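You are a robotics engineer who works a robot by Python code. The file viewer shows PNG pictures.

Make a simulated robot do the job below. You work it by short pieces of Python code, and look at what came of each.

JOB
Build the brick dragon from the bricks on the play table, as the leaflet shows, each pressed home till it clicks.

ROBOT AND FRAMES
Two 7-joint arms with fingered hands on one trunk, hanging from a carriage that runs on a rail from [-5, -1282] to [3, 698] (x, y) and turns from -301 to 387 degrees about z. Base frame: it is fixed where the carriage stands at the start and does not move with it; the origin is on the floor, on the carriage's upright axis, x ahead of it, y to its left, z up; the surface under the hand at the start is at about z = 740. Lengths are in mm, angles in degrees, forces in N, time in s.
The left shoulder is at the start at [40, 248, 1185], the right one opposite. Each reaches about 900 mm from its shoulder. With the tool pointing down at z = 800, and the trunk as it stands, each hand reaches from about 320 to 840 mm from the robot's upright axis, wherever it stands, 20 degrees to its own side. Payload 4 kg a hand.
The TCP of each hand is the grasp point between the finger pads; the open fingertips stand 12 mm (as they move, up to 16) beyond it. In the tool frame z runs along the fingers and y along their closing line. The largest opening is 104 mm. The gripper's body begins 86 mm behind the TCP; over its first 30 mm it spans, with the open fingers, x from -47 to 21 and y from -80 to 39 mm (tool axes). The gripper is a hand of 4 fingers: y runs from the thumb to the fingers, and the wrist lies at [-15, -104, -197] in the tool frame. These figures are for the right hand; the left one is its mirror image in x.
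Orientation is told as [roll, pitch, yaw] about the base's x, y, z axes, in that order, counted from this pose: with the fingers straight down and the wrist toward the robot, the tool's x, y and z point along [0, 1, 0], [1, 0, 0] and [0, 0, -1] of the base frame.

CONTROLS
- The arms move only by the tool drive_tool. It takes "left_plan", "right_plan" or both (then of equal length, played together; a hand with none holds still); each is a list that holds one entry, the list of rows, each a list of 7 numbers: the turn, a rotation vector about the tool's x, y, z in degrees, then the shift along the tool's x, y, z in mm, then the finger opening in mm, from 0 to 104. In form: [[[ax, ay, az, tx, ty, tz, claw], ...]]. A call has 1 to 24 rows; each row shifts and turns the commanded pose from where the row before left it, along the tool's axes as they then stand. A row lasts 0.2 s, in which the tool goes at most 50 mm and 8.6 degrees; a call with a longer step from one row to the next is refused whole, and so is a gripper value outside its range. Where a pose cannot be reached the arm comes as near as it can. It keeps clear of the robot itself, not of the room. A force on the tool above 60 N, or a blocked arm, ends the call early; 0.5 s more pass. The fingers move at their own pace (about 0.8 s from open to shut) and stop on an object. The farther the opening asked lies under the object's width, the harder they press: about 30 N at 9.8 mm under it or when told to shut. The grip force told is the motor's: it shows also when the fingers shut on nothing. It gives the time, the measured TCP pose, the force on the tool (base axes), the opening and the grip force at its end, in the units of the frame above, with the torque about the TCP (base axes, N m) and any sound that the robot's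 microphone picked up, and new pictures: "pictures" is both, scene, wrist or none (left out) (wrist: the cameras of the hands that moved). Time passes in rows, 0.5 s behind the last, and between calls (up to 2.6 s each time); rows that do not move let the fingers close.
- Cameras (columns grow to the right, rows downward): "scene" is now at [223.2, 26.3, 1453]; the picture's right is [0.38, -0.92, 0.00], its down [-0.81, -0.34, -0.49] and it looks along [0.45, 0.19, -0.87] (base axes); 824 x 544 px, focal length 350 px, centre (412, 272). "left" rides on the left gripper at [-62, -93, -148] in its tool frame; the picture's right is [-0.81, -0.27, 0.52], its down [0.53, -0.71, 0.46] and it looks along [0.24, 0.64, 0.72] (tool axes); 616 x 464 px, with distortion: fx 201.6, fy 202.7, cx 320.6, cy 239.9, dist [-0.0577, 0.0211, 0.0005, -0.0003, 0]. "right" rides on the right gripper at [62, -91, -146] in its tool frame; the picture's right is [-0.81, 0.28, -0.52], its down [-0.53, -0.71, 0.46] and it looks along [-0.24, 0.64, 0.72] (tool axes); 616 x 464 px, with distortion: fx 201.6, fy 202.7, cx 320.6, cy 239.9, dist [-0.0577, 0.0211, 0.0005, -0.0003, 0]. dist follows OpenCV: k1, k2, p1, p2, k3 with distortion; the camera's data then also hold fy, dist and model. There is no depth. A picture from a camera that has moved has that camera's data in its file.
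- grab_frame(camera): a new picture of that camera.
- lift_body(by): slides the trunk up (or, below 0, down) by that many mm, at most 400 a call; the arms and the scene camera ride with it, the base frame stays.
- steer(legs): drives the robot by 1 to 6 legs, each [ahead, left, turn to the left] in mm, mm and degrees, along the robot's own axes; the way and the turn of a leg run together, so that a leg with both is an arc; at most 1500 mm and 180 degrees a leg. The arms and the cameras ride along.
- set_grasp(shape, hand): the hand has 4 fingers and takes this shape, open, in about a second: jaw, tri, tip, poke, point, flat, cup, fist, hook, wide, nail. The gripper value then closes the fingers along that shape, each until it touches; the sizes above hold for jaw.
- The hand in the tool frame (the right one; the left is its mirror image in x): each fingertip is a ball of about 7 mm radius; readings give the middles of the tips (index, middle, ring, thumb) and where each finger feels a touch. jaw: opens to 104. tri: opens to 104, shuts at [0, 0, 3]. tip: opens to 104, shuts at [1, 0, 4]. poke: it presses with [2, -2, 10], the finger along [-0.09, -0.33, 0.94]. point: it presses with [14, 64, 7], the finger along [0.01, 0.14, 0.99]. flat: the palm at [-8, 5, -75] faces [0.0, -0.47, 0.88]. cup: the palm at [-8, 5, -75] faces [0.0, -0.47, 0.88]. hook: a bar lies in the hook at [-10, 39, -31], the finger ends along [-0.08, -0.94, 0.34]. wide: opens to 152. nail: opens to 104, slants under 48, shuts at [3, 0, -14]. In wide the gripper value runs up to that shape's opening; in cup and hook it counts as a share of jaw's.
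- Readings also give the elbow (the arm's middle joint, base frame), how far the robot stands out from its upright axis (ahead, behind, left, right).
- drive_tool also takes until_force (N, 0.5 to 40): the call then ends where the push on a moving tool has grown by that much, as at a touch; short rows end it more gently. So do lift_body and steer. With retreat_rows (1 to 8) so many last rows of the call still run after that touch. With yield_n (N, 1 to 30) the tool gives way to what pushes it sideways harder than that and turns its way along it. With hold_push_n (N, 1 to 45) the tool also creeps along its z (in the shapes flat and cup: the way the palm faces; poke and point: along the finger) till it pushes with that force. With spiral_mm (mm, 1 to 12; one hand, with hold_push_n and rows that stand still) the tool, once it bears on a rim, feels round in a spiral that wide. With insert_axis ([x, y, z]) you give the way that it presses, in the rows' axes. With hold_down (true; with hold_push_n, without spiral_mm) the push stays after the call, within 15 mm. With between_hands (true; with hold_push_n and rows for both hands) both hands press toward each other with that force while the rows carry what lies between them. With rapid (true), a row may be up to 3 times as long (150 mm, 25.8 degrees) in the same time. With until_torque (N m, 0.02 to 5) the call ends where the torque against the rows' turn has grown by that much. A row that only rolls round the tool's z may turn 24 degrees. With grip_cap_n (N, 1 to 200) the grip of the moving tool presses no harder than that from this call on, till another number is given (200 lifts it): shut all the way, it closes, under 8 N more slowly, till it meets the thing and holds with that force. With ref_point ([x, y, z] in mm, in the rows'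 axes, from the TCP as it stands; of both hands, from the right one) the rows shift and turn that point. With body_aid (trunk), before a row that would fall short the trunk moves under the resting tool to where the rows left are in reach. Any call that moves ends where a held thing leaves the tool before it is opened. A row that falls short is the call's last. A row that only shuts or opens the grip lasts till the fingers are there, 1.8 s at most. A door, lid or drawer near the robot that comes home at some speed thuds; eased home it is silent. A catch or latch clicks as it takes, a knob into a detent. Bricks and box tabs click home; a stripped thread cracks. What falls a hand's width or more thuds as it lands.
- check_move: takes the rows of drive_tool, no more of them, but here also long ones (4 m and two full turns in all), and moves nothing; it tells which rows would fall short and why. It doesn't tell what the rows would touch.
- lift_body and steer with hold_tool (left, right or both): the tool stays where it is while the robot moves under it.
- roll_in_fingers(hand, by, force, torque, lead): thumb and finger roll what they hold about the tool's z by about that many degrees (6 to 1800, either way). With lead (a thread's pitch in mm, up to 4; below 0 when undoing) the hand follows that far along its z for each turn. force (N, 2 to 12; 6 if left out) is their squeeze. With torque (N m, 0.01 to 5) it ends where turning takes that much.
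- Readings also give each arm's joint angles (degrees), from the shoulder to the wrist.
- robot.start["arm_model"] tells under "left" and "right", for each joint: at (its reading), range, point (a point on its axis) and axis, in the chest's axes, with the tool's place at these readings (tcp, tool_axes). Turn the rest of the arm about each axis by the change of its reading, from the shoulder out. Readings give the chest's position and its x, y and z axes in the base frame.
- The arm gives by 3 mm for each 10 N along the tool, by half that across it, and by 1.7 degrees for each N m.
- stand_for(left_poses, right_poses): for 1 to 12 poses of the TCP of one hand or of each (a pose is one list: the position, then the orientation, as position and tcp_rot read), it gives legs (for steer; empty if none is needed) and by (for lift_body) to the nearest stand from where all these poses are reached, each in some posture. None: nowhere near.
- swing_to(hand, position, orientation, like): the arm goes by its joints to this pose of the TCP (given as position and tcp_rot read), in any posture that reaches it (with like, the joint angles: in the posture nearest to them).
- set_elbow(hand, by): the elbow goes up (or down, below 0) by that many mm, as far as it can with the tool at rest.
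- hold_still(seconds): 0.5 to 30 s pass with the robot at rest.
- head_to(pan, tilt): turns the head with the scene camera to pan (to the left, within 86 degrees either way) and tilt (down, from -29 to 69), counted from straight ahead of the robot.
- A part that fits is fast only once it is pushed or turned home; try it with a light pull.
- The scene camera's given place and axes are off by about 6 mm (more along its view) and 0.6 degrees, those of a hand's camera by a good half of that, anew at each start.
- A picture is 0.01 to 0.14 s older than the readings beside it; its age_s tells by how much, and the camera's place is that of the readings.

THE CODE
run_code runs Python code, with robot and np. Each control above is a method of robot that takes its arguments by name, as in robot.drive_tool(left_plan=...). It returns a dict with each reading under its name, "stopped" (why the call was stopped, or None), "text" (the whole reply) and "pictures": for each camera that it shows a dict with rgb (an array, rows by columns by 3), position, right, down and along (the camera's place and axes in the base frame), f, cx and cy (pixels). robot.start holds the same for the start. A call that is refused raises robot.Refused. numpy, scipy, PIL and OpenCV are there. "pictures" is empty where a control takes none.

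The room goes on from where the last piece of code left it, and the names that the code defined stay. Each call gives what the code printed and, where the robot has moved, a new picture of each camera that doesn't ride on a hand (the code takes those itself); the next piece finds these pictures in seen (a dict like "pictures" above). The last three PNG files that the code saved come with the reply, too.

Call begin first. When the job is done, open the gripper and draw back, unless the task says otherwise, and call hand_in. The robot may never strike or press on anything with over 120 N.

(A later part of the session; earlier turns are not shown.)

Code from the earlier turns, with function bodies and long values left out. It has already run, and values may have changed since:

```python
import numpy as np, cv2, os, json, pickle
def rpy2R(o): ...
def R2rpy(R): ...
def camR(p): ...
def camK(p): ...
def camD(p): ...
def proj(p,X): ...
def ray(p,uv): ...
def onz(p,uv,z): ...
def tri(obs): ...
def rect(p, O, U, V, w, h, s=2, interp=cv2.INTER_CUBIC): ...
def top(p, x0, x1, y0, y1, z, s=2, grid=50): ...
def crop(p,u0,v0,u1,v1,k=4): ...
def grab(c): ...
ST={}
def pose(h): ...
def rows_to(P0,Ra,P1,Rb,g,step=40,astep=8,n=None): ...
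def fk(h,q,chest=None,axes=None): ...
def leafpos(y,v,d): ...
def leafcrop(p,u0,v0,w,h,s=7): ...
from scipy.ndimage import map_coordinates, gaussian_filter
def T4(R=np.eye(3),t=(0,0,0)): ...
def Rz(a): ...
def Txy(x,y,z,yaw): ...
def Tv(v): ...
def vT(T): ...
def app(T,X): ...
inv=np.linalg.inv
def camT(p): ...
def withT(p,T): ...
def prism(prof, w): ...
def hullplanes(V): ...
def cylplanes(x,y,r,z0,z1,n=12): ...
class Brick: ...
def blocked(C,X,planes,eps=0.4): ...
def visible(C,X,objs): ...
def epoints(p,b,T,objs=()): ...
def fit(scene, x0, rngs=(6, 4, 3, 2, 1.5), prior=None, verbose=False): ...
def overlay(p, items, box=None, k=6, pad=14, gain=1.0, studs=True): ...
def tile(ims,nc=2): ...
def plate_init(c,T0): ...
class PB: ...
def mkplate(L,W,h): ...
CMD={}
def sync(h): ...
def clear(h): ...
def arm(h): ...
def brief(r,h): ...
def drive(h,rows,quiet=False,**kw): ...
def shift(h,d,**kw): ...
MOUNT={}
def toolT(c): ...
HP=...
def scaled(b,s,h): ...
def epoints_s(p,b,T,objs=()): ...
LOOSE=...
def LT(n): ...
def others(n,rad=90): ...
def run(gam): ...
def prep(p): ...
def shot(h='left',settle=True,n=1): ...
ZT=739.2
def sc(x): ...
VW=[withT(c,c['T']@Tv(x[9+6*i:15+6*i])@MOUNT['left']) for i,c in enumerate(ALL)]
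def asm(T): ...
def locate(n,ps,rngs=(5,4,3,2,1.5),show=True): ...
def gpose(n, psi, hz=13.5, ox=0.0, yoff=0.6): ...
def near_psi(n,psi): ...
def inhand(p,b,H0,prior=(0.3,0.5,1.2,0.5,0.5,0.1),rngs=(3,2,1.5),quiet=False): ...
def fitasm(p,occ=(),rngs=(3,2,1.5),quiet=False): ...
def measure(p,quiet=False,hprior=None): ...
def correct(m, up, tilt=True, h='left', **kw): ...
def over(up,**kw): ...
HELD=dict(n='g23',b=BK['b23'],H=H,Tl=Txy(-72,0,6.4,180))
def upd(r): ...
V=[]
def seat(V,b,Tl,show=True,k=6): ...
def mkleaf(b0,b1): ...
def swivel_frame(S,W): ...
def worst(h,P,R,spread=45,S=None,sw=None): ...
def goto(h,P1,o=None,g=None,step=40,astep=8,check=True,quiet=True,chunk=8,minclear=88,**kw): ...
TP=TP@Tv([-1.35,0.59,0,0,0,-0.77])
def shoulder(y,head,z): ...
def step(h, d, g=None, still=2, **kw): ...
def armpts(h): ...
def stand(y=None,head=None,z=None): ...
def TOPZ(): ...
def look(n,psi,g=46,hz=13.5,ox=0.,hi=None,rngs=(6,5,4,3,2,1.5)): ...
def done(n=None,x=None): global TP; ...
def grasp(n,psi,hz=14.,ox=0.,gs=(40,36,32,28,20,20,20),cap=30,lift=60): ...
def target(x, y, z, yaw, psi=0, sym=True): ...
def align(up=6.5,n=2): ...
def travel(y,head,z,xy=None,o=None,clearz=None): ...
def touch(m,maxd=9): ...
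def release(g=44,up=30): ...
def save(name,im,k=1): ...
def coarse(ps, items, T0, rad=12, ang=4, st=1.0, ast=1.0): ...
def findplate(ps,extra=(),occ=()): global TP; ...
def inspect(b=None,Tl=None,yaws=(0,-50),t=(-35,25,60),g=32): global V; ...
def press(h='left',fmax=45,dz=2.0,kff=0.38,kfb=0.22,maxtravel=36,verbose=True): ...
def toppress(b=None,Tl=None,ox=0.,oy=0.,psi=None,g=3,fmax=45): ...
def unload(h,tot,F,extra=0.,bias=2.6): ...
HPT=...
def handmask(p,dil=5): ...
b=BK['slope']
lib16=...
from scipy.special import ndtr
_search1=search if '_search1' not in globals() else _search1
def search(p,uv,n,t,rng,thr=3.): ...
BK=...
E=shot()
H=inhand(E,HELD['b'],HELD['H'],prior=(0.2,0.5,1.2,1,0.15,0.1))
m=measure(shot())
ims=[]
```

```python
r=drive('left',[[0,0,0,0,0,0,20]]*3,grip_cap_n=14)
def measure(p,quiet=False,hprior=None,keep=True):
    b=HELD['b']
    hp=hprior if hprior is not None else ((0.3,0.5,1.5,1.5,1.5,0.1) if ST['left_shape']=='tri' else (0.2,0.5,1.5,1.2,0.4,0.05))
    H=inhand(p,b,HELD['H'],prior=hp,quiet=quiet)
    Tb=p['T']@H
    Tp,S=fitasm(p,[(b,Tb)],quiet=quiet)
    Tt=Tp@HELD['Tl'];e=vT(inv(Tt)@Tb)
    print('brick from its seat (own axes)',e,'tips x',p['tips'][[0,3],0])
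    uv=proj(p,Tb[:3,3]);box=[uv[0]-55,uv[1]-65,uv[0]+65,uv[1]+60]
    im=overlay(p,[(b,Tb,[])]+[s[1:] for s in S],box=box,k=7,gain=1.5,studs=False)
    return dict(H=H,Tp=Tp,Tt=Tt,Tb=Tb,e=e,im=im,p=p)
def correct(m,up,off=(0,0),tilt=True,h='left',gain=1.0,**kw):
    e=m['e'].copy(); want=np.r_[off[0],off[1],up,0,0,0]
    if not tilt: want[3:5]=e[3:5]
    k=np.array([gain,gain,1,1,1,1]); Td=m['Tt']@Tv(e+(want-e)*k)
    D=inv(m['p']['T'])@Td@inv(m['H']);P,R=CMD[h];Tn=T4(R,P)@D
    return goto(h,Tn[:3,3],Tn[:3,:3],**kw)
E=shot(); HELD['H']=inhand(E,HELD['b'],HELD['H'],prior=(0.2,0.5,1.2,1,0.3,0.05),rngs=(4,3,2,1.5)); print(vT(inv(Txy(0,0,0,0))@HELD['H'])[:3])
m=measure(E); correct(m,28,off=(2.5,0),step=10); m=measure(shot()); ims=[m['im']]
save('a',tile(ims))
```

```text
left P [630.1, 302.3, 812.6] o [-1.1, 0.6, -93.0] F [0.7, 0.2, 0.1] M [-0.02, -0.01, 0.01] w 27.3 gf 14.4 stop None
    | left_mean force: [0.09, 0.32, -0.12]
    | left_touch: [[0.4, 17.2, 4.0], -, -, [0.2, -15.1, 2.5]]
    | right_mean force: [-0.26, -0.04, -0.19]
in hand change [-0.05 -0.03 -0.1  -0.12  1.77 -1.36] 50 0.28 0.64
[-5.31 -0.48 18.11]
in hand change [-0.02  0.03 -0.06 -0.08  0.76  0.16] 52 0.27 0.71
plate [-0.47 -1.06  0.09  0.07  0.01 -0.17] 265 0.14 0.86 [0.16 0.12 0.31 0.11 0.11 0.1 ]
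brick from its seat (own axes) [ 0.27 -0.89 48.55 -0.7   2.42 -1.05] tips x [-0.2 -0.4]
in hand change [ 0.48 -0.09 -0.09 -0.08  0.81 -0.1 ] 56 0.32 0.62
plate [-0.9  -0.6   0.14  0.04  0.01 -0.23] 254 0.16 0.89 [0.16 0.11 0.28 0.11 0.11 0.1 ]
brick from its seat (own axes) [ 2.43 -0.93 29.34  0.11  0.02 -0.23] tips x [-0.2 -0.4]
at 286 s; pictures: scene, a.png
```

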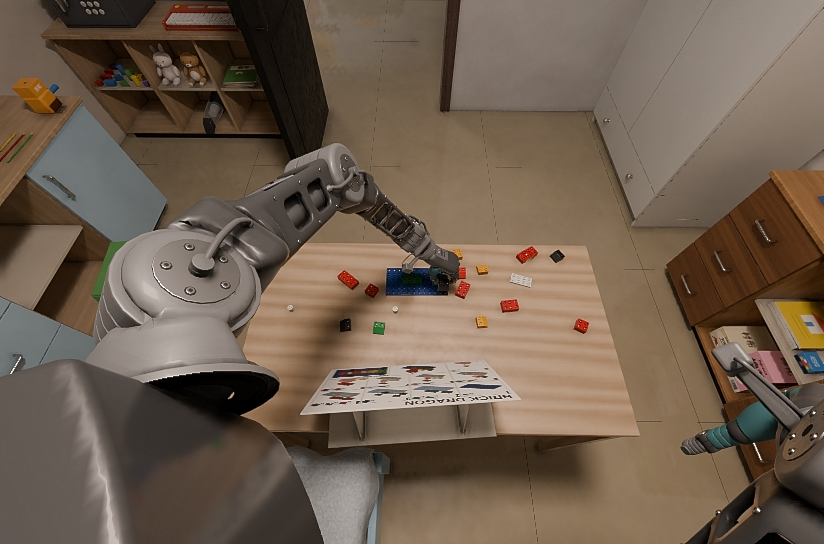

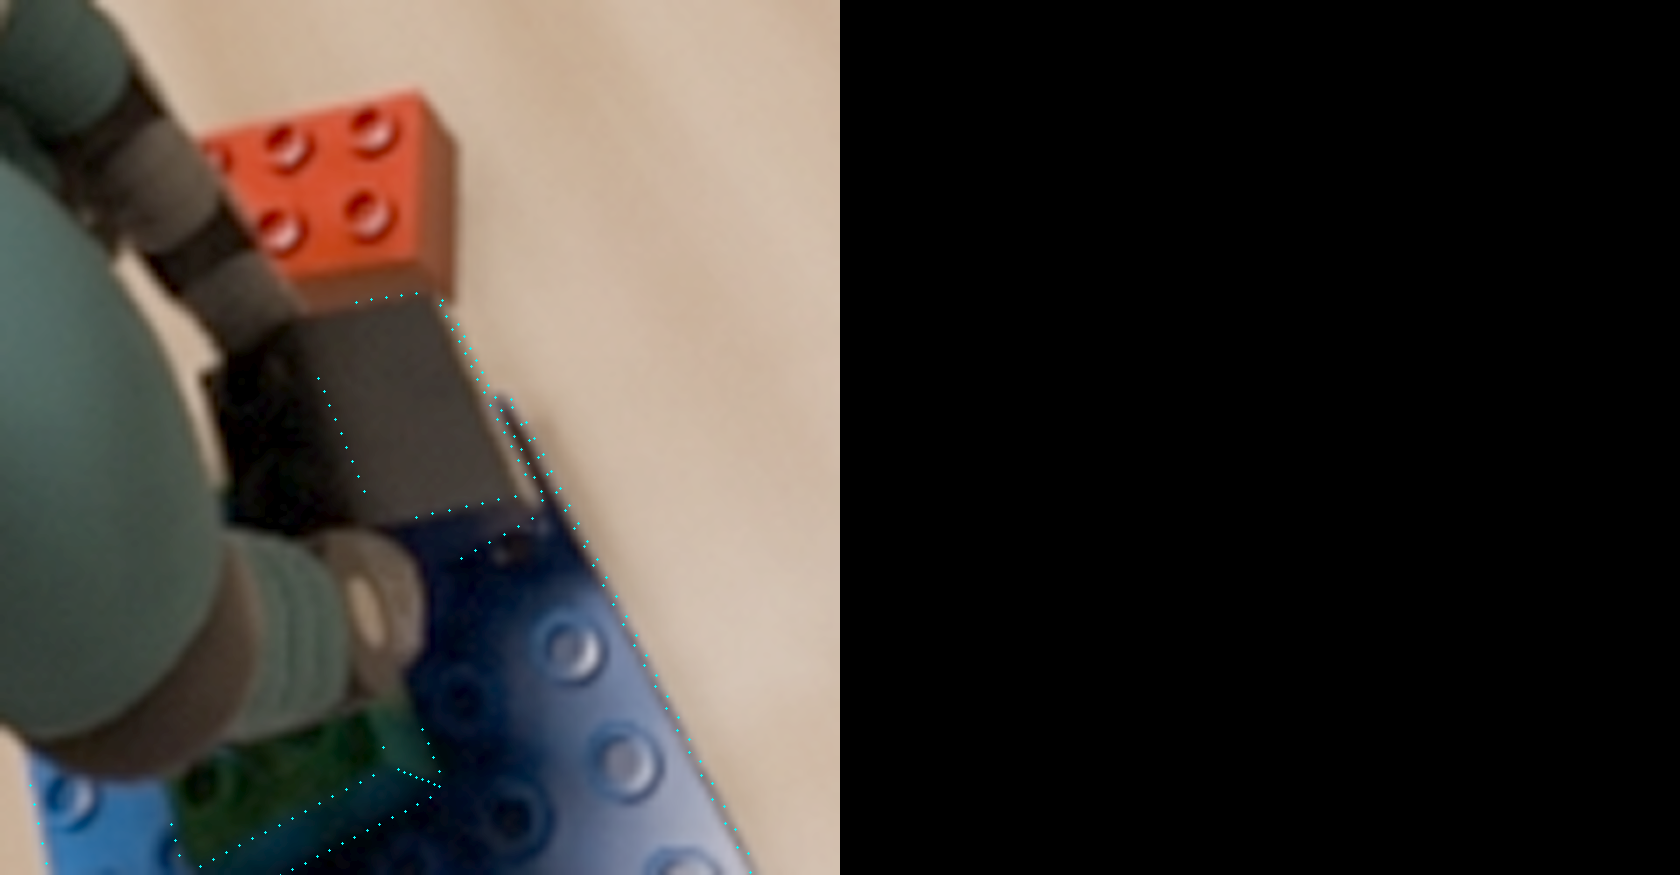

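```python
def handmask(p,dil=3):
    tri_=ST['left_shape']=='tri'
    m=np.zeros((464,616),np.uint8); cv2.fillPoly(m,[(HP if tri_ else HPT).round().astype(np.int32)],1)
    q=withT(p,MOUNT['left']); t=p['tips']
    for i,root in([(0,(305,225)),(1,(295,245)),(3,(305,318))] if tri_ else [(3,(305,318))]):
        uv=proj(q,t[i]); cv2.line(m,tuple(int(v) for v in uv.round()),root,1,15 if i<3 else 20)
    if p['w']>36: cv2.line(m,tuple(int(v) for v in proj(q,t[0]).round()),(298,232),1,18)
    return cv2.dilate(m,np.ones((dil,dil),np.uint8))>0
p=shot(n=4); b=HELD['b']; ims=[]
Hn=T4(np.array([[-1,0,0],[0,1,0],[0,0,-1.]]),[-5,0.9,18]); print(vT(inv(Hn)@HELD['H']))
for dz in (-2,0,2):
  for ty in (-6,0,6):
    H0=Hn@Tv([0,0,-dz,0,ty,0])
    x,info=fit(lambda x:[(p,b,p['T']@H0@Tv(x),[])],np.zeros(6),rngs=(3,2,1.5,1.5),prior=lambda x:x*[0.05,0.05,3,0.3,0.05,0.05])
    print(dz,ty,(H0@Tv(x))[:3,3],vT(inv(Hn)@H0@Tv(x))[3:],info['n'],info['med'],info['inl'])
    if dz==0: ims.append(overlay(p,[(b,p['T']@H0@Tv(x),[])],gain=2.0,k=10,pad=8))
save('a',tile(ims,3))
```

```text
[ 0.31 -1.38 -0.11 -0.02  2.62  2.19]
-2 -6 [-5.2  -1.77 15.99] [-2.39 -1.17  1.49] 36 0.35 0.58
-2 0 [-6.27 -2.21 16.02] [-1.66  2.32  3.06] 58 0.26 0.59
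-2 6 [-6.1  -1.88 16.14] [-1.22  5.34  2.36] 66 0.26 0.67
0 -6 [-4.97 -0.54 18.02] [-2.86 -4.21 -0.83] 38 0.35 0.66
0 0 [-5.78 -0.92 18.02] [-0.82  4.14  2.43] 66 0.21 0.73
0 6 [-5.74 -0.85 18.1 ] [-0.82  4.29  2.29] 67 0.23 0.73
2 -6 [-5.12  0.47 20.  ] [-0.63  3.09  0.84] 67 0.22 0.67
2 0 [-5.26  0.39 20.  ] [-0.18  3.34  1.88] 69 0.2 0.77
2 6 [-5.25  0.42 20.02] [-0.19  3.31  1.75] 69 0.2 0.77
at 287 s; pictures: scene, a.png
```

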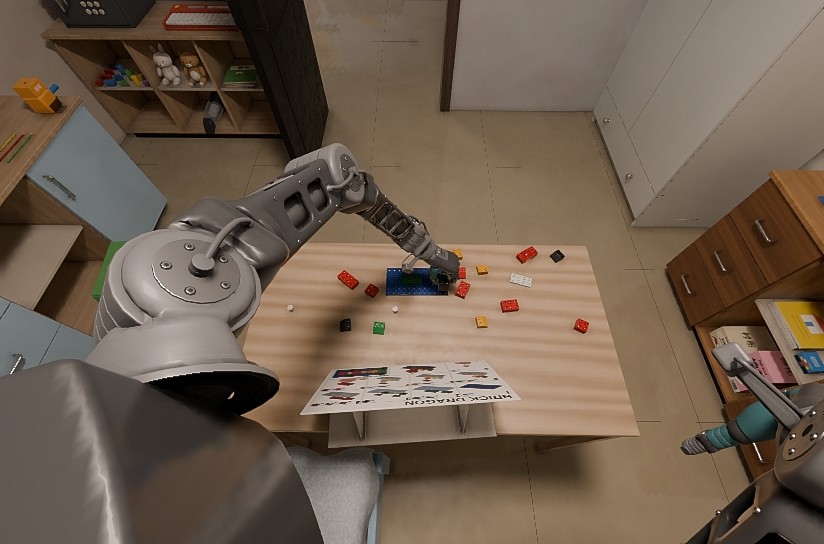

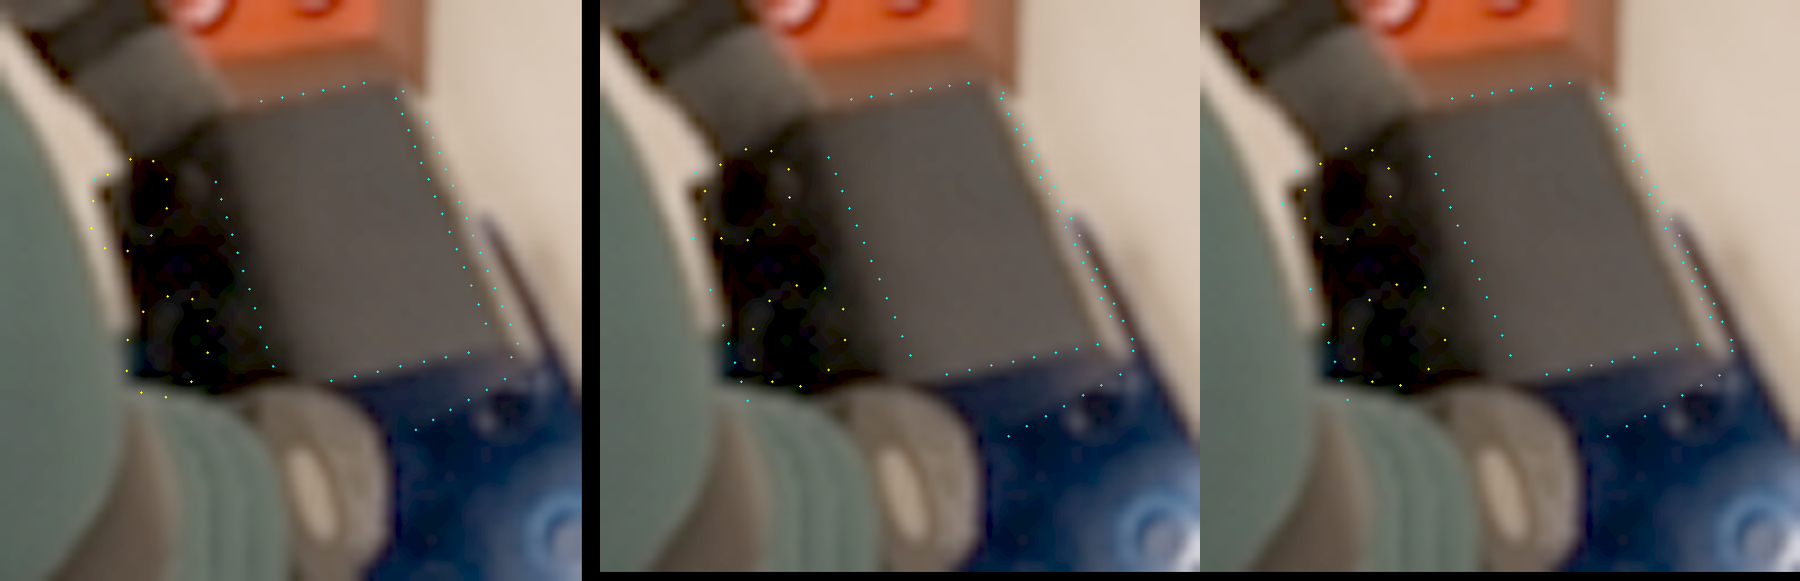

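```python
def touchy(n=4):
    ys=[]
    for i in range(n):
        r=upd(robot.hold_still(seconds=0.5));t=r['left_touch'];ys.append(0.5*(np.mean([a[1] for a in t[:2] if a])+t[3][1]))
    return np.mean(ys)
def refit(p,ty,tiltw=0.15,zw=0.1):
    b=HELD['b'];H0=HELD['H'].copy()
    def pr(x):
        H=H0@Tv(x);return np.r_[x*[0.05,0.05,zw,0.8,tiltw,0.05],3*(app(H,np.array([0,0,15.]))[1]-ty)]
    x,info=fit(lambda x:[(p,b,p['T']@H0@Tv(x),[])],np.zeros(6),rngs=(3,2,1.5,1.5),prior=pr)
    HELD['H']=H0@Tv(x);print('refit',HELD['H'][:3,3],x,info['med'],info['inl'])
ty=touchy();print(ty)
HELD['H']=Hn@Tv([0.2,0,-2.5,0,3,1.8]); refit(p,ty-0.1)
m=measure(shot()); correct(m,7.5,off=(2.0,0),step=6,until_force=3); m=measure(shot()); ims=[m['im']]
correct(m,7,off=(0,0)); m=measure(shot()); ims+=[m['im']]
save('a',tile(ims))
```

```text
0.7124999999999999
refit [-5.17  0.57 20.23] [-0.05 -0.33  0.26 -0.05  0.31 -0.05] 0.19 0.77
in hand change [-0.17  0.19 -0.04 -0.11 -0.22 -1.68] 69 0.2 0.74
plate [-0.98 -0.57  0.17  0.05  0.02 -0.22] 262 0.14 0.88 [0.15 0.11 0.28 0.11 0.11 0.1 ]
brick from its seat (own axes) [ 1.85  0.43 27.21  0.07 -0.29 -2.26] tips x [ 0.5 -0.4]
in hand change [-0.21  0.26 -0.06 -0.07 -0.31 -1.97] 59 0.19 0.75
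plate [-0.43 -0.1  -0.54  0.1  -0.01 -0.2 ] 197 0.15 0.87 [0.16 0.12 0.26 0.1  0.11 0.13]
brick from its seat (own axes) [ 2.95  0.59  6.43  0.13 -0.19 -0.46] tips x [ 0.5 -0.4]
in hand change [ 1.22 -0.59  0.07  0.09 -0.6   0.79] 61 0.33 0.7
plate [ 0.53 -0.11  0.34  0.06 -0.    0.02] 204 0.13 0.92 [0.14 0.11 0.25 0.1  0.11 0.1 ]
brick from its seat (own axes) [ 1.62 -0.36  6.63  0.28 -0.    2.66] tips x [ 0.5 -0.4]
at 292 s; pictures: scene, a.png
```

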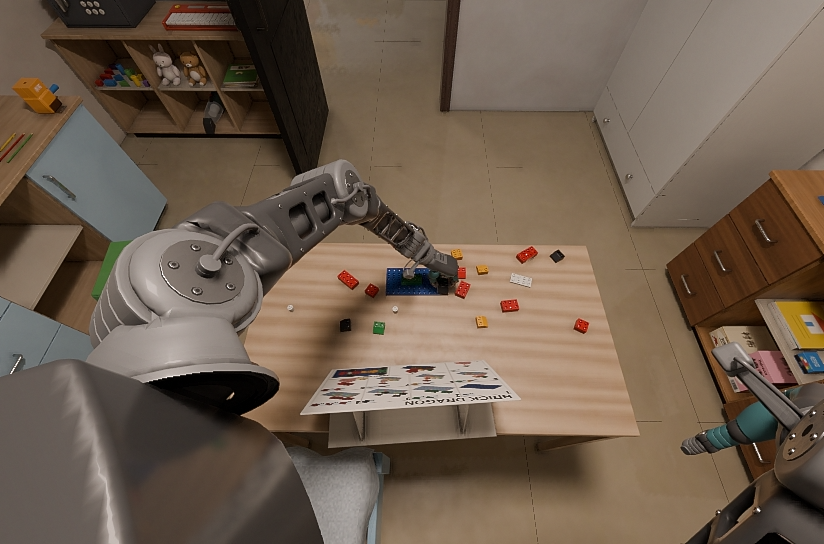

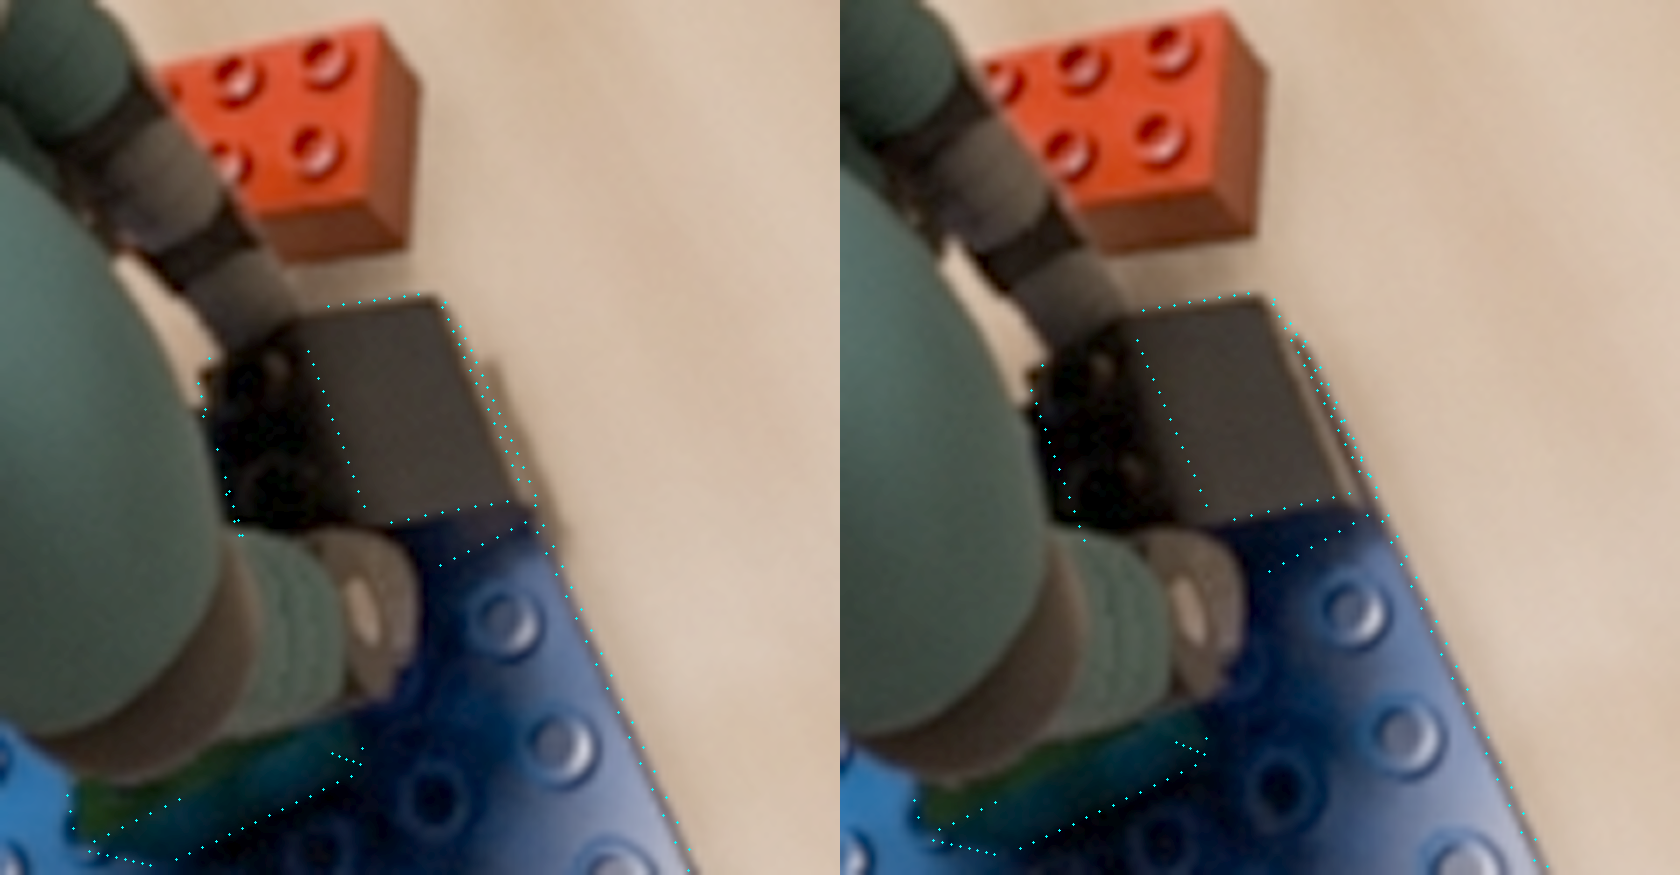

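```python
HELD['H']=HELD['H']@Tv([-0.2,0.22,-0.05,-0.1,-0.25,-1.8])
FIX=(8,8,8,8,8,8)
m=measure(shot(),hprior=FIX)
def touch(m,maxd=9,off=(0,0),hprior=(0.3,0.5,1.5,2,2,0.1)):
    e=m['Tt'][:3,:3]@((m['e'][:3]-[off[0],off[1],0])*[1,1,0])
    if np.linalg.norm(e)>0.2: step('left',-e*0.9,still=1)
    r=shift('left',[0,0,-maxd],step=0.75,until_force=2.5,check=False)
    m=measure(shot(),hprior=hprior); save('b',m['im']); return m
m=touch(m,off=(-0.3,0),hprior=FIX)
```

```text
in hand change [ 0.03  0.01 -0.   -0.    0.    0.  ] 54 0.4 0.57
plate [ 0.55 -0.11  0.33  0.06 -0.    0.03] 215 0.13 0.9 [0.15 0.11 0.25 0.1  0.11 0.1 ]
brick from its seat (own axes) [0.17 0.43 6.54 0.08 0.36 0.06] tips x [ 0.5 -0.4]
left P [631.8, 303.5, 769.9] o [-2.6, -0.3, -89.4] F [0.3, -0.3, 0.5] M [0.01, -0.01, 0.01] w 27.6 gf 13.7 stop stopped in row 8 (left hand): the force on the tool changed by as much as was asked; the commanded pose now lies on the row's line, as far along as the tool got
    | left_touch: [[0.0, 16.1, 4.1], -, -, [-0.8, -15.6, 2.7]]
    | stopped in row 8 (left hand): the force on the tool changed by as much as was asked; the commanded pose now lies on the row's line, as far along as the tool got
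in hand change [ 0.04  0.01 -0.   -0.    0.    0.01] 58 1.12 0.41
plate [-0.23 -0.    0.04  0.07 -0.    0.  ] 203 0.14 0.88 [0.16 0.12 0.25 0.1  0.11 0.11]
brick from its seat (own axes) [ 0.07 -0.85  3.69  0.13  0.38  0.09] tips x [0.2 0.1]
at 295 s; pictures: scene, b.png
```

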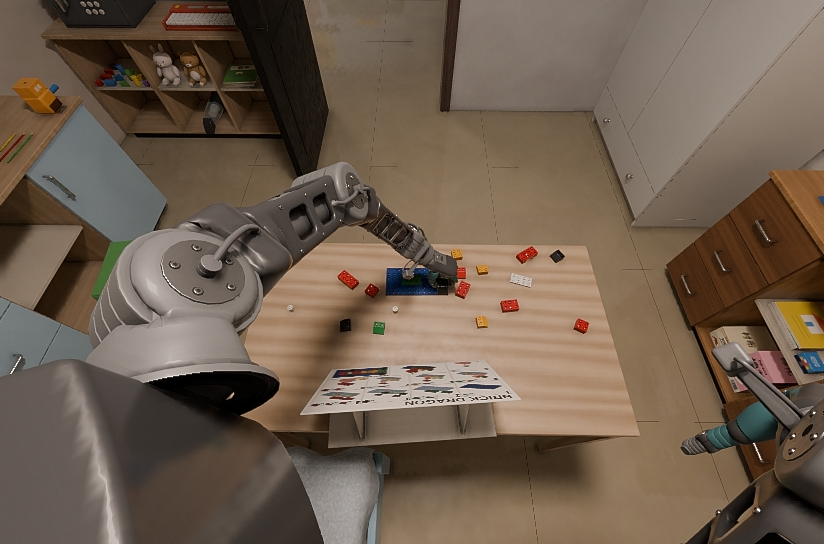

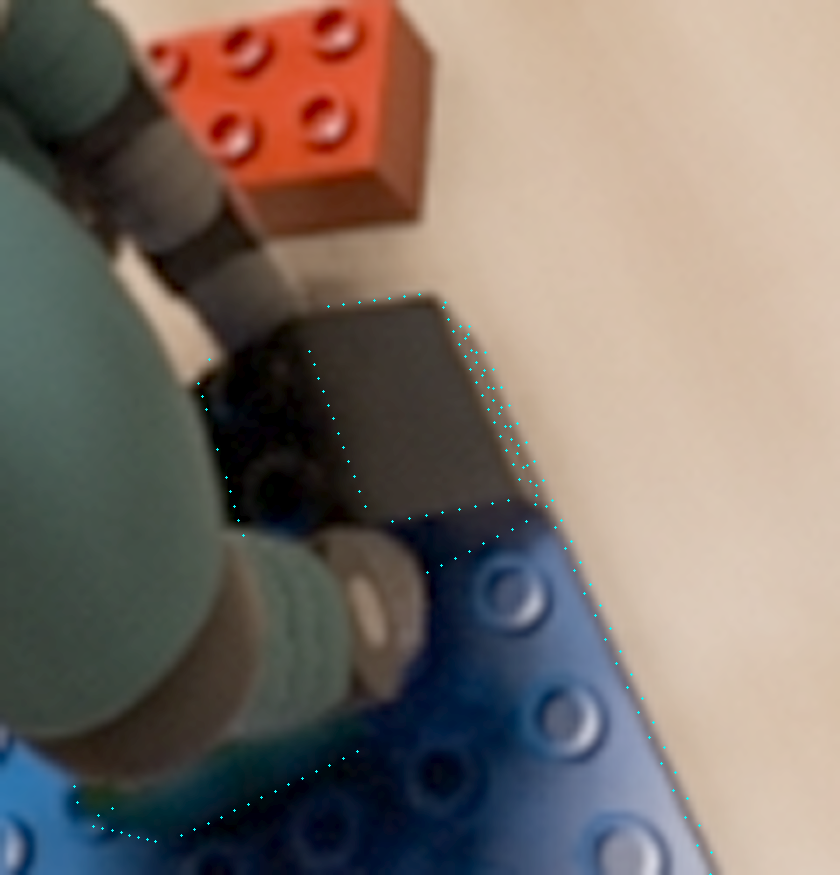

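```python
step('left',m['Tt'][:3,:3]@np.array([0,0.4,0]),still=1)
ok,tot,F=press(fmax=24,dz=1.6)
p=shot(); print(p['tips']); m=measure(p,hprior=(0.3,0.5,0.3,1,0.3,0.3)); save('a',m['im'])
```

```text
press 3/-0.4(-1,-0) 7/-2.4(-1,0) 6/-4.2(-0,-1) 8/-4.7(-0,-1) 11/-4.0(-1,-0) 10/-6.3(0,-0) 12/-6.4(2,-1) 15/-6.9(1,0) 19/-8.2(0,-0) 22/-8.4(-1,2) 25/-8.5(-1,2)
  no click cmd [ -5.4   3.7 -17.3] P [631.2, 305.0, 761.6] M [0.21, 0.03, -0.04] touch [[-1.1, 15.8, 4.0], None, None, [-1.3, -18.3, 6.4]]
[[  0.2  20.8   4.3]
 [  9.4  -3.2 -58.4]
 [ 24.5  -3.2 -66.2]
 [  0.2 -20.5   2.1]]
in hand change [ 1.38 -0.07  2.2  -0.   -1.27  0.19] 69 0.19 0.88
plate [ 2.02 -1.73 -0.05  0.09 -0.01 -0.28] 190 0.12 0.86 [0.15 0.11 0.24 0.1  0.11 0.11]
brick from its seat (own axes) [ 0.96  0.89 -1.38  0.14 -0.79  0.71] tips x [0.2 0.2]
at 304 s; pictures: scene, a.png
```

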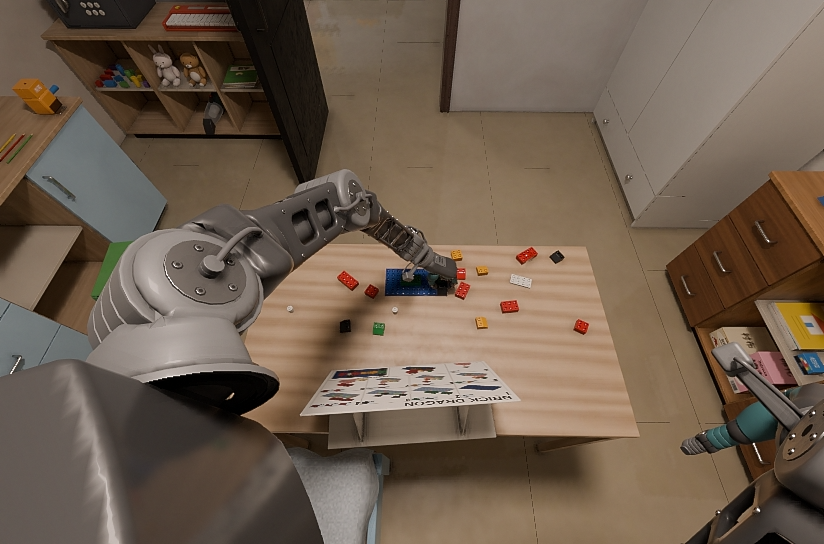

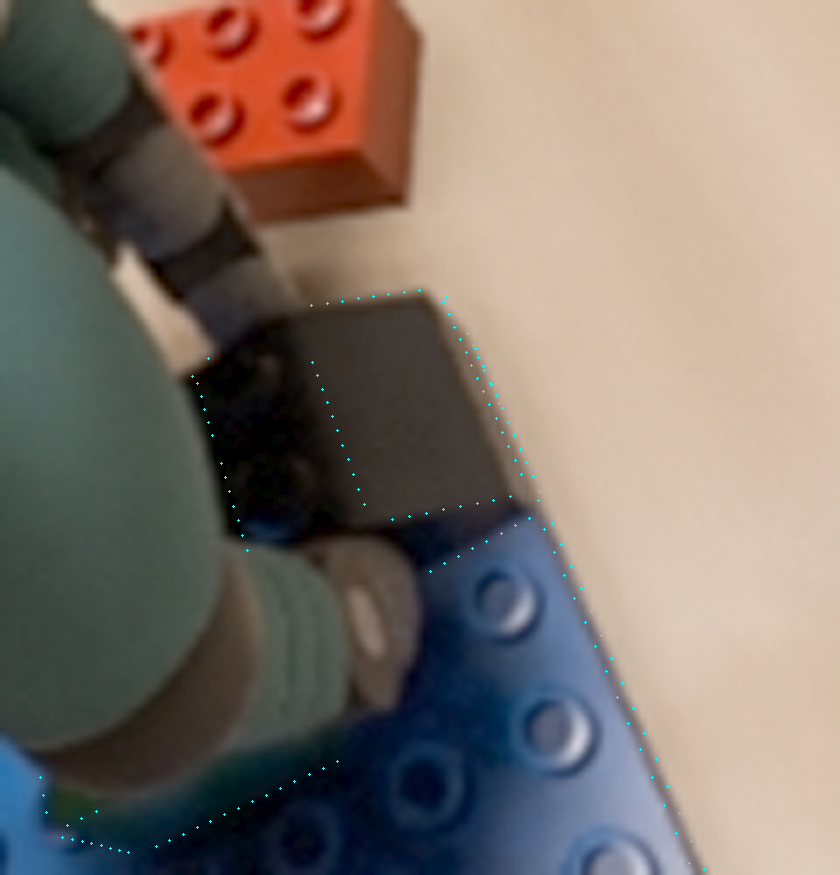

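```python
def release(g=39,up=30):
    R=CMD['left'][1]; d=R.T@np.array([0,0,1.])
    r=drive('left',[[0,0,0,*map(float,d*s),g] for s in (0.4,1.2,2.5,3,3)],quiet=True); print('  open: F',r['left_wrist_force'],r.get('left_touch'))
    sync('left'); shift('left',[0,0,up-10],step=8,check=False); sync('left')
F=unload('left',tot,F); release()
x=inspect(yaws=(-90,-40,10))
```

```text
unload 15(-0,0) 9(-1,1) 2(-1,1) 1(0,0) moved [-0.8 -0.5  1.5]
  open: F [0.3, -0.2, 0.3] None
plate moved [ 0.95 -1.61 -0.58] now [656.07 383.61  89.97] 0.45 0.63
seat [0.03 0.26 0.37 0.65 0.15 0.49] sd [0.18 0.19 0.28 0.69 0.71 0.47] plate [0.16 0.69 0.23] 0.2 0.86
at 317 s; pictures: scene, a.png
```

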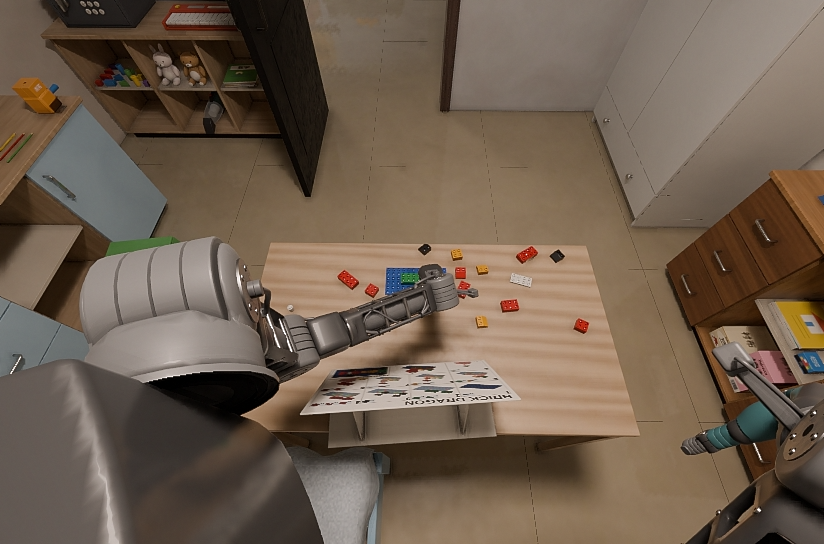

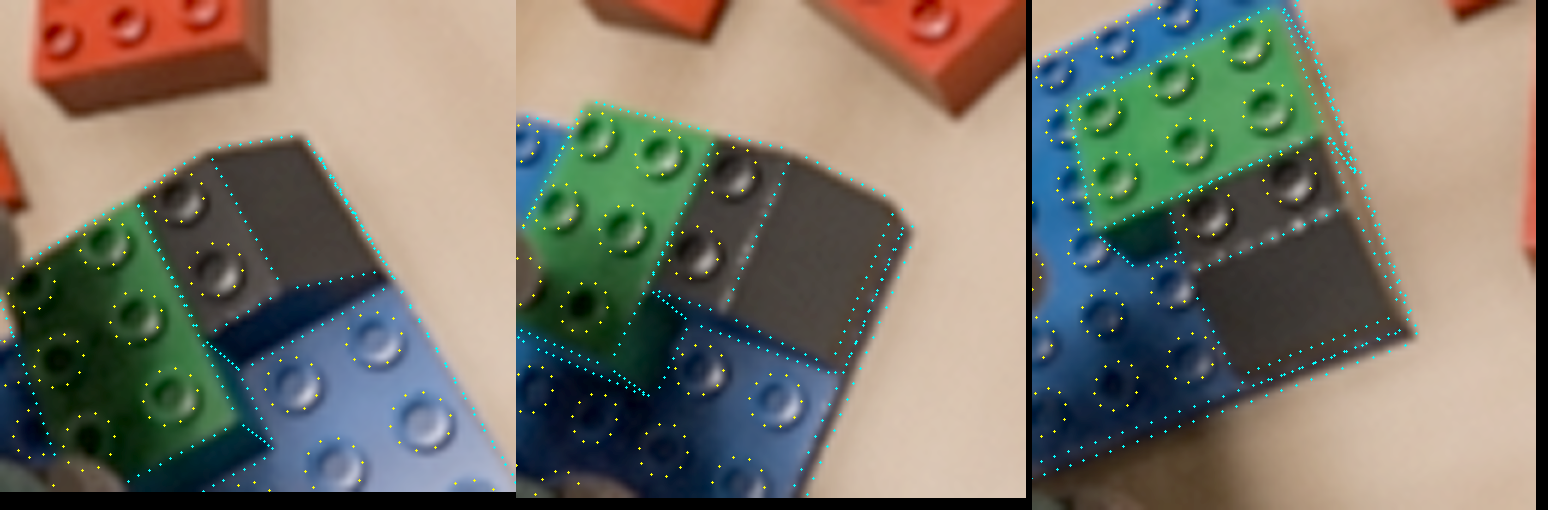

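```python
TP=TP@Tv([x[6],x[7],0,0,0,x[8]])
def toppress(b=None,Tl=None,ox=0.,oy=0.,psi=0,g=3,fmax=35,ty=None):
    b=HELD['b'] if b is None else b;Tl=HELD['Tl'] if Tl is None else Tl
    R=rpy2R([0,0,vT(TP)[5]-90+psi]); ty=(1.5 if ST['left_shape']=='tri' else -0.4) if ty is None else ty
    Pp=app(TP@Tl,np.array([ox,oy,b.h+4.5+12]))-R[:,1]*ty
    Q=Pp+[0,0,30];Q[2]=max(Q[2],ZT+TOPZ()+28)
    goto('left',Q,R,g=g);goto('left',Pp+[0,0,6],R,step=10)
    upd(robot.hold_still(seconds=0.5));e=(Pp-np.array(ST['left_position']))*[1,1,0];step('left',0.6*e)
    print('  tips',ST['left_fingertips'],'off',e)
    r=shift('left',[0,0,-12],step=1,until_force=3,check=False,quiet=True)
    ok,tot,F=press(fmax=fmax);unload('left',tot,F,extra=4);sync('left');shift('left',[0,0,25],step=10,check=False);sync('left');return ok
ok=toppress(ox=-7,psi=-90,fmax=25)
x=inspect(yaws=(-90,-30))
```

```text
tips [[-0.6, 7.9, 2.9], [8.9, -4.2, -46.5], [25.0, -7.2, -55.1], [-0.2, -9.9, 2.7]] off [ 2.06  0.49 -0.  ]
left P [630.8, 303.9, 781.5] o [-0.2, 0.0, -89.8] F [0.2, 0.6, 0.6] M [0.0, 0.01, -0.03] w 2.6 gf 0.0 stop stopped in row 8 (left hand): the force on the tool changed by as much as was asked; the commanded pose now lies on the row's line, as far along as the tool got
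    | left_touch: [[-2.3, 10.4, 11.9], -, -, -]
    | stopped in row 8 (left hand): the force on the tool changed by as much as was asked; the commanded pose now lies on the row's line, as far along as the tool got
  stop: stopped in row 3 (left hand): the held thing left the tool; the commanded pose is now the measured one
  press 3/0.2(-1,-0) 8/0.2(-2,1) 8/-2.8(-1,2)
  no click cmd [-2.5  1.5 -6. ] P [631.2, 306.7, 778.7] M [0.01, -0.01, 0.01] touch None
  unload 0(0,-0) moved [ 2.4 -1.3  8.5]
plate moved [-4.16  0.75  0.5 ] now [654.64 379.61  90.7 ] 0.27 0.76
seat [ 0.34  0.05  0.46 -0.33 -1.42 -0.16] sd [0.22 0.26 0.42 0.78 0.87 0.54] plate [ 0.   -0.31 -0.05] 0.15 0.85
at 335 s; pictures: scene, a.png
```

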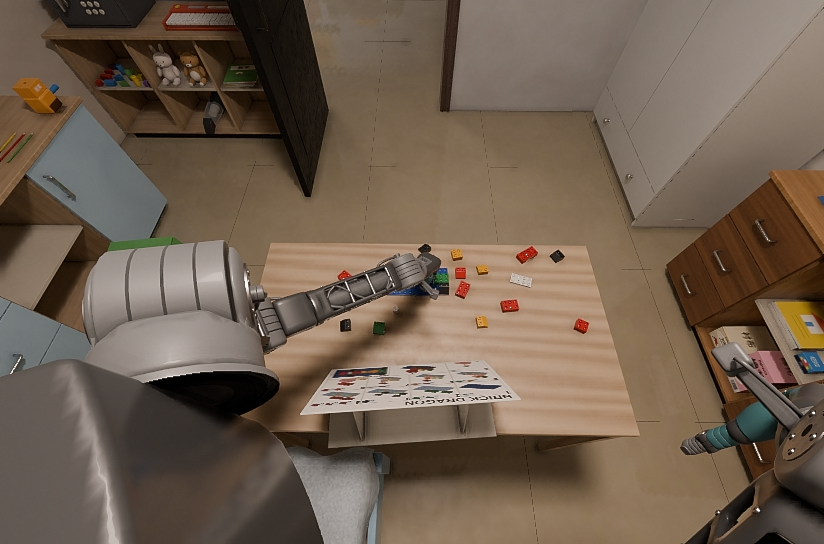

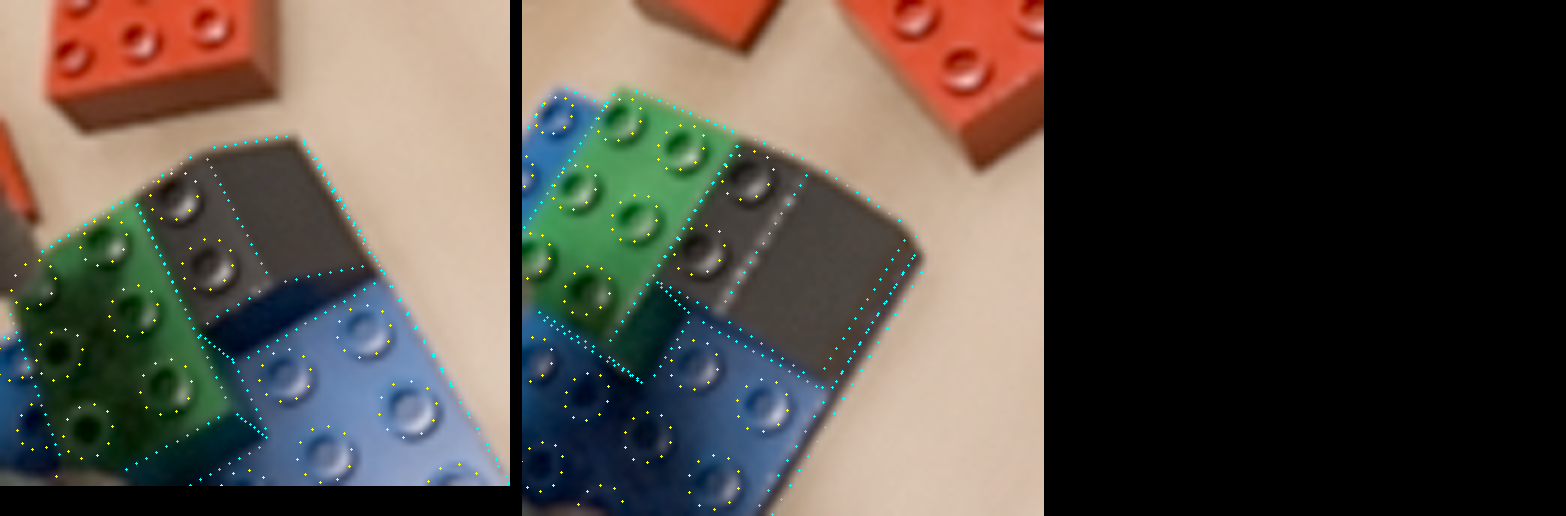

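```python
TP=TP@Tv([x[6],x[7],0,0,0,x[8]])
def regrip_press(ox=0.,hz=15.,psi=-90,fmax=22,g=42):
    b=HELD['b'];Tl=HELD['Tl'];R=rpy2R([0,0,vT(TP)[5]-90+psi])
    Pp=app(TP@Tl,np.array([ox,0,hz+3.6]))-R[:,1]*0.8
    goto('left',Pp+[0,0,45],R,g=g);goto('left',Pp+[0,0,16],R,step=10)
    p=shot();Tp,S=fitasm(p,[(b,TP@Tl)]);Pp=app(Tp@Tl,np.array([ox,0,hz+3.6]))-R[:,1]*0.8;e=Pp-p['T'][:3,3];print('  off',e)
    step('left',e*[0.7,0.7,0],still=1)
    r=shift('left',[0,0,e[2]],step=4,until_force=3,check=False)
    if r['stopped']: raise RuntimeError('touched')
    r=drive('left',[[0,0,0,0,0,0,q] for q in (36,32,28,16,16,16)],grip_cap_n=28);print(r['left_fingertips'])
    ok,tot,F=press(fmax=fmax,dz=1.8);unload('left',tot,F);release();return ok
ok=regrip_press()
x=inspect(yaws=(-90,-30))
```

```text
plate [ 0.49 -0.42  0.29  0.1  -0.01 -0.03] 227 0.17 0.83 [0.13 0.13 0.26 0.1  0.11 0.11]
  off [  0.11   0.03 -14.7 ]
left P [624.0, 300.0, 764.6] o [0.1, 0.1, -89.2] F [0.0, 0.3, -0.4] M [0.03, 0.0, 0.02] w 26.0 gf 28.1 stop None
    | left_mean force: [-0.13, -0.1, 0.07]
    | left_touch: [[-2.5, 17.1, 3.2], -, -, [-0.9, -14.9, 2.2]]
    | right_mean force: [0.33, -0.24, 0.03]
[[-2.1, 19.5, 4.0], [8.8, -3.0, -58.5], [25.3, -6.8, -64.2], [-0.5, -20.6, 1.5]]
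  ** SOUND 344.8 heard: click
  press 5/-0.3(-1,2) 10/0.2(-2,2) 12/-1.0(-2,2)
  CLICK cmd [-2.2  2.  -5.4] P [622.9, 299.9, 763.6] M [0.05, 0.01, -0.11] touch [[0.6, 15.2, 2.7], None, None, [0.6, -15.0, 2.3]]
  unload 4(-1,-0) 1(-0,0) moved [ 3.4 -0.3  1.2]
  open: F [-0.6, 0.2, -0.2] None
plate moved [ 0.53 -2.29  0.93] now [657.24 380.18  91.58] 0.24 0.85
seat [ 0.25  0.05  0.56 -0.17 -0.36  0.44] sd [0.2  0.26 0.42 0.76 0.81 0.51] plate [ 0.02  0.2  -0.01] 0.14 0.88
at 353 s; pictures: scene, a.png
```

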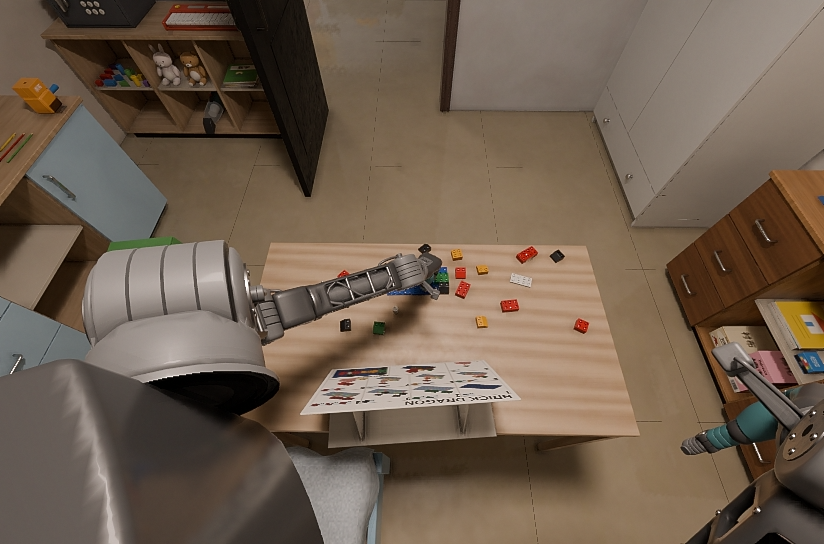

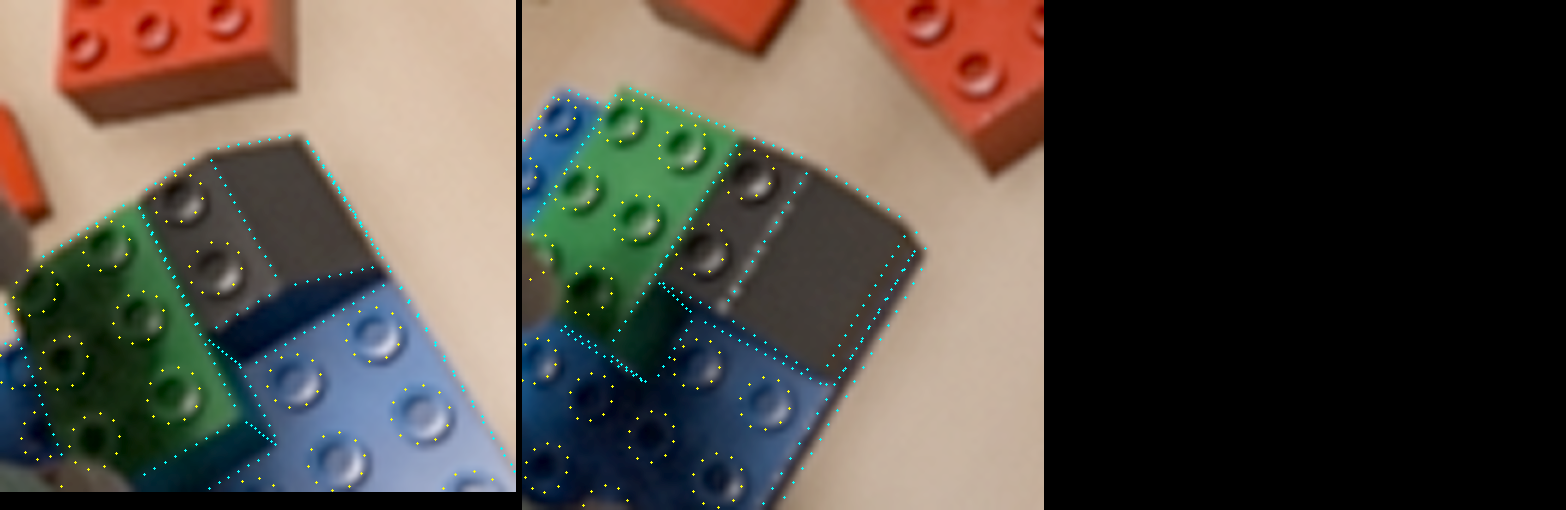

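```python
done(x=x)
goto('left',[600,520,860],[0,0,-100],g=46)
ims=look('kd',-173,hz=15,ox=-1.5,rngs=(8,6,5,4,3,2,1.5)); save('b',tile(ims,1))
```

```text
placed 3 plate [657.03 380.19  91.57]
  q [-13.6, 75.2, -46.2, 79.6, -51.0, 50.9, 38.1] elbow [ 539.  694. 1333.] leaflet 162 span 559
locate kd [504.7 589.4  98. ] moved [0.4 4.3 1. ] {'n': 99, 'med': 0.11, 'inl': 0.94, 'sd': array([0.16, 0.13, 0.68])}
at 360 s; pictures: scene, b.png
```

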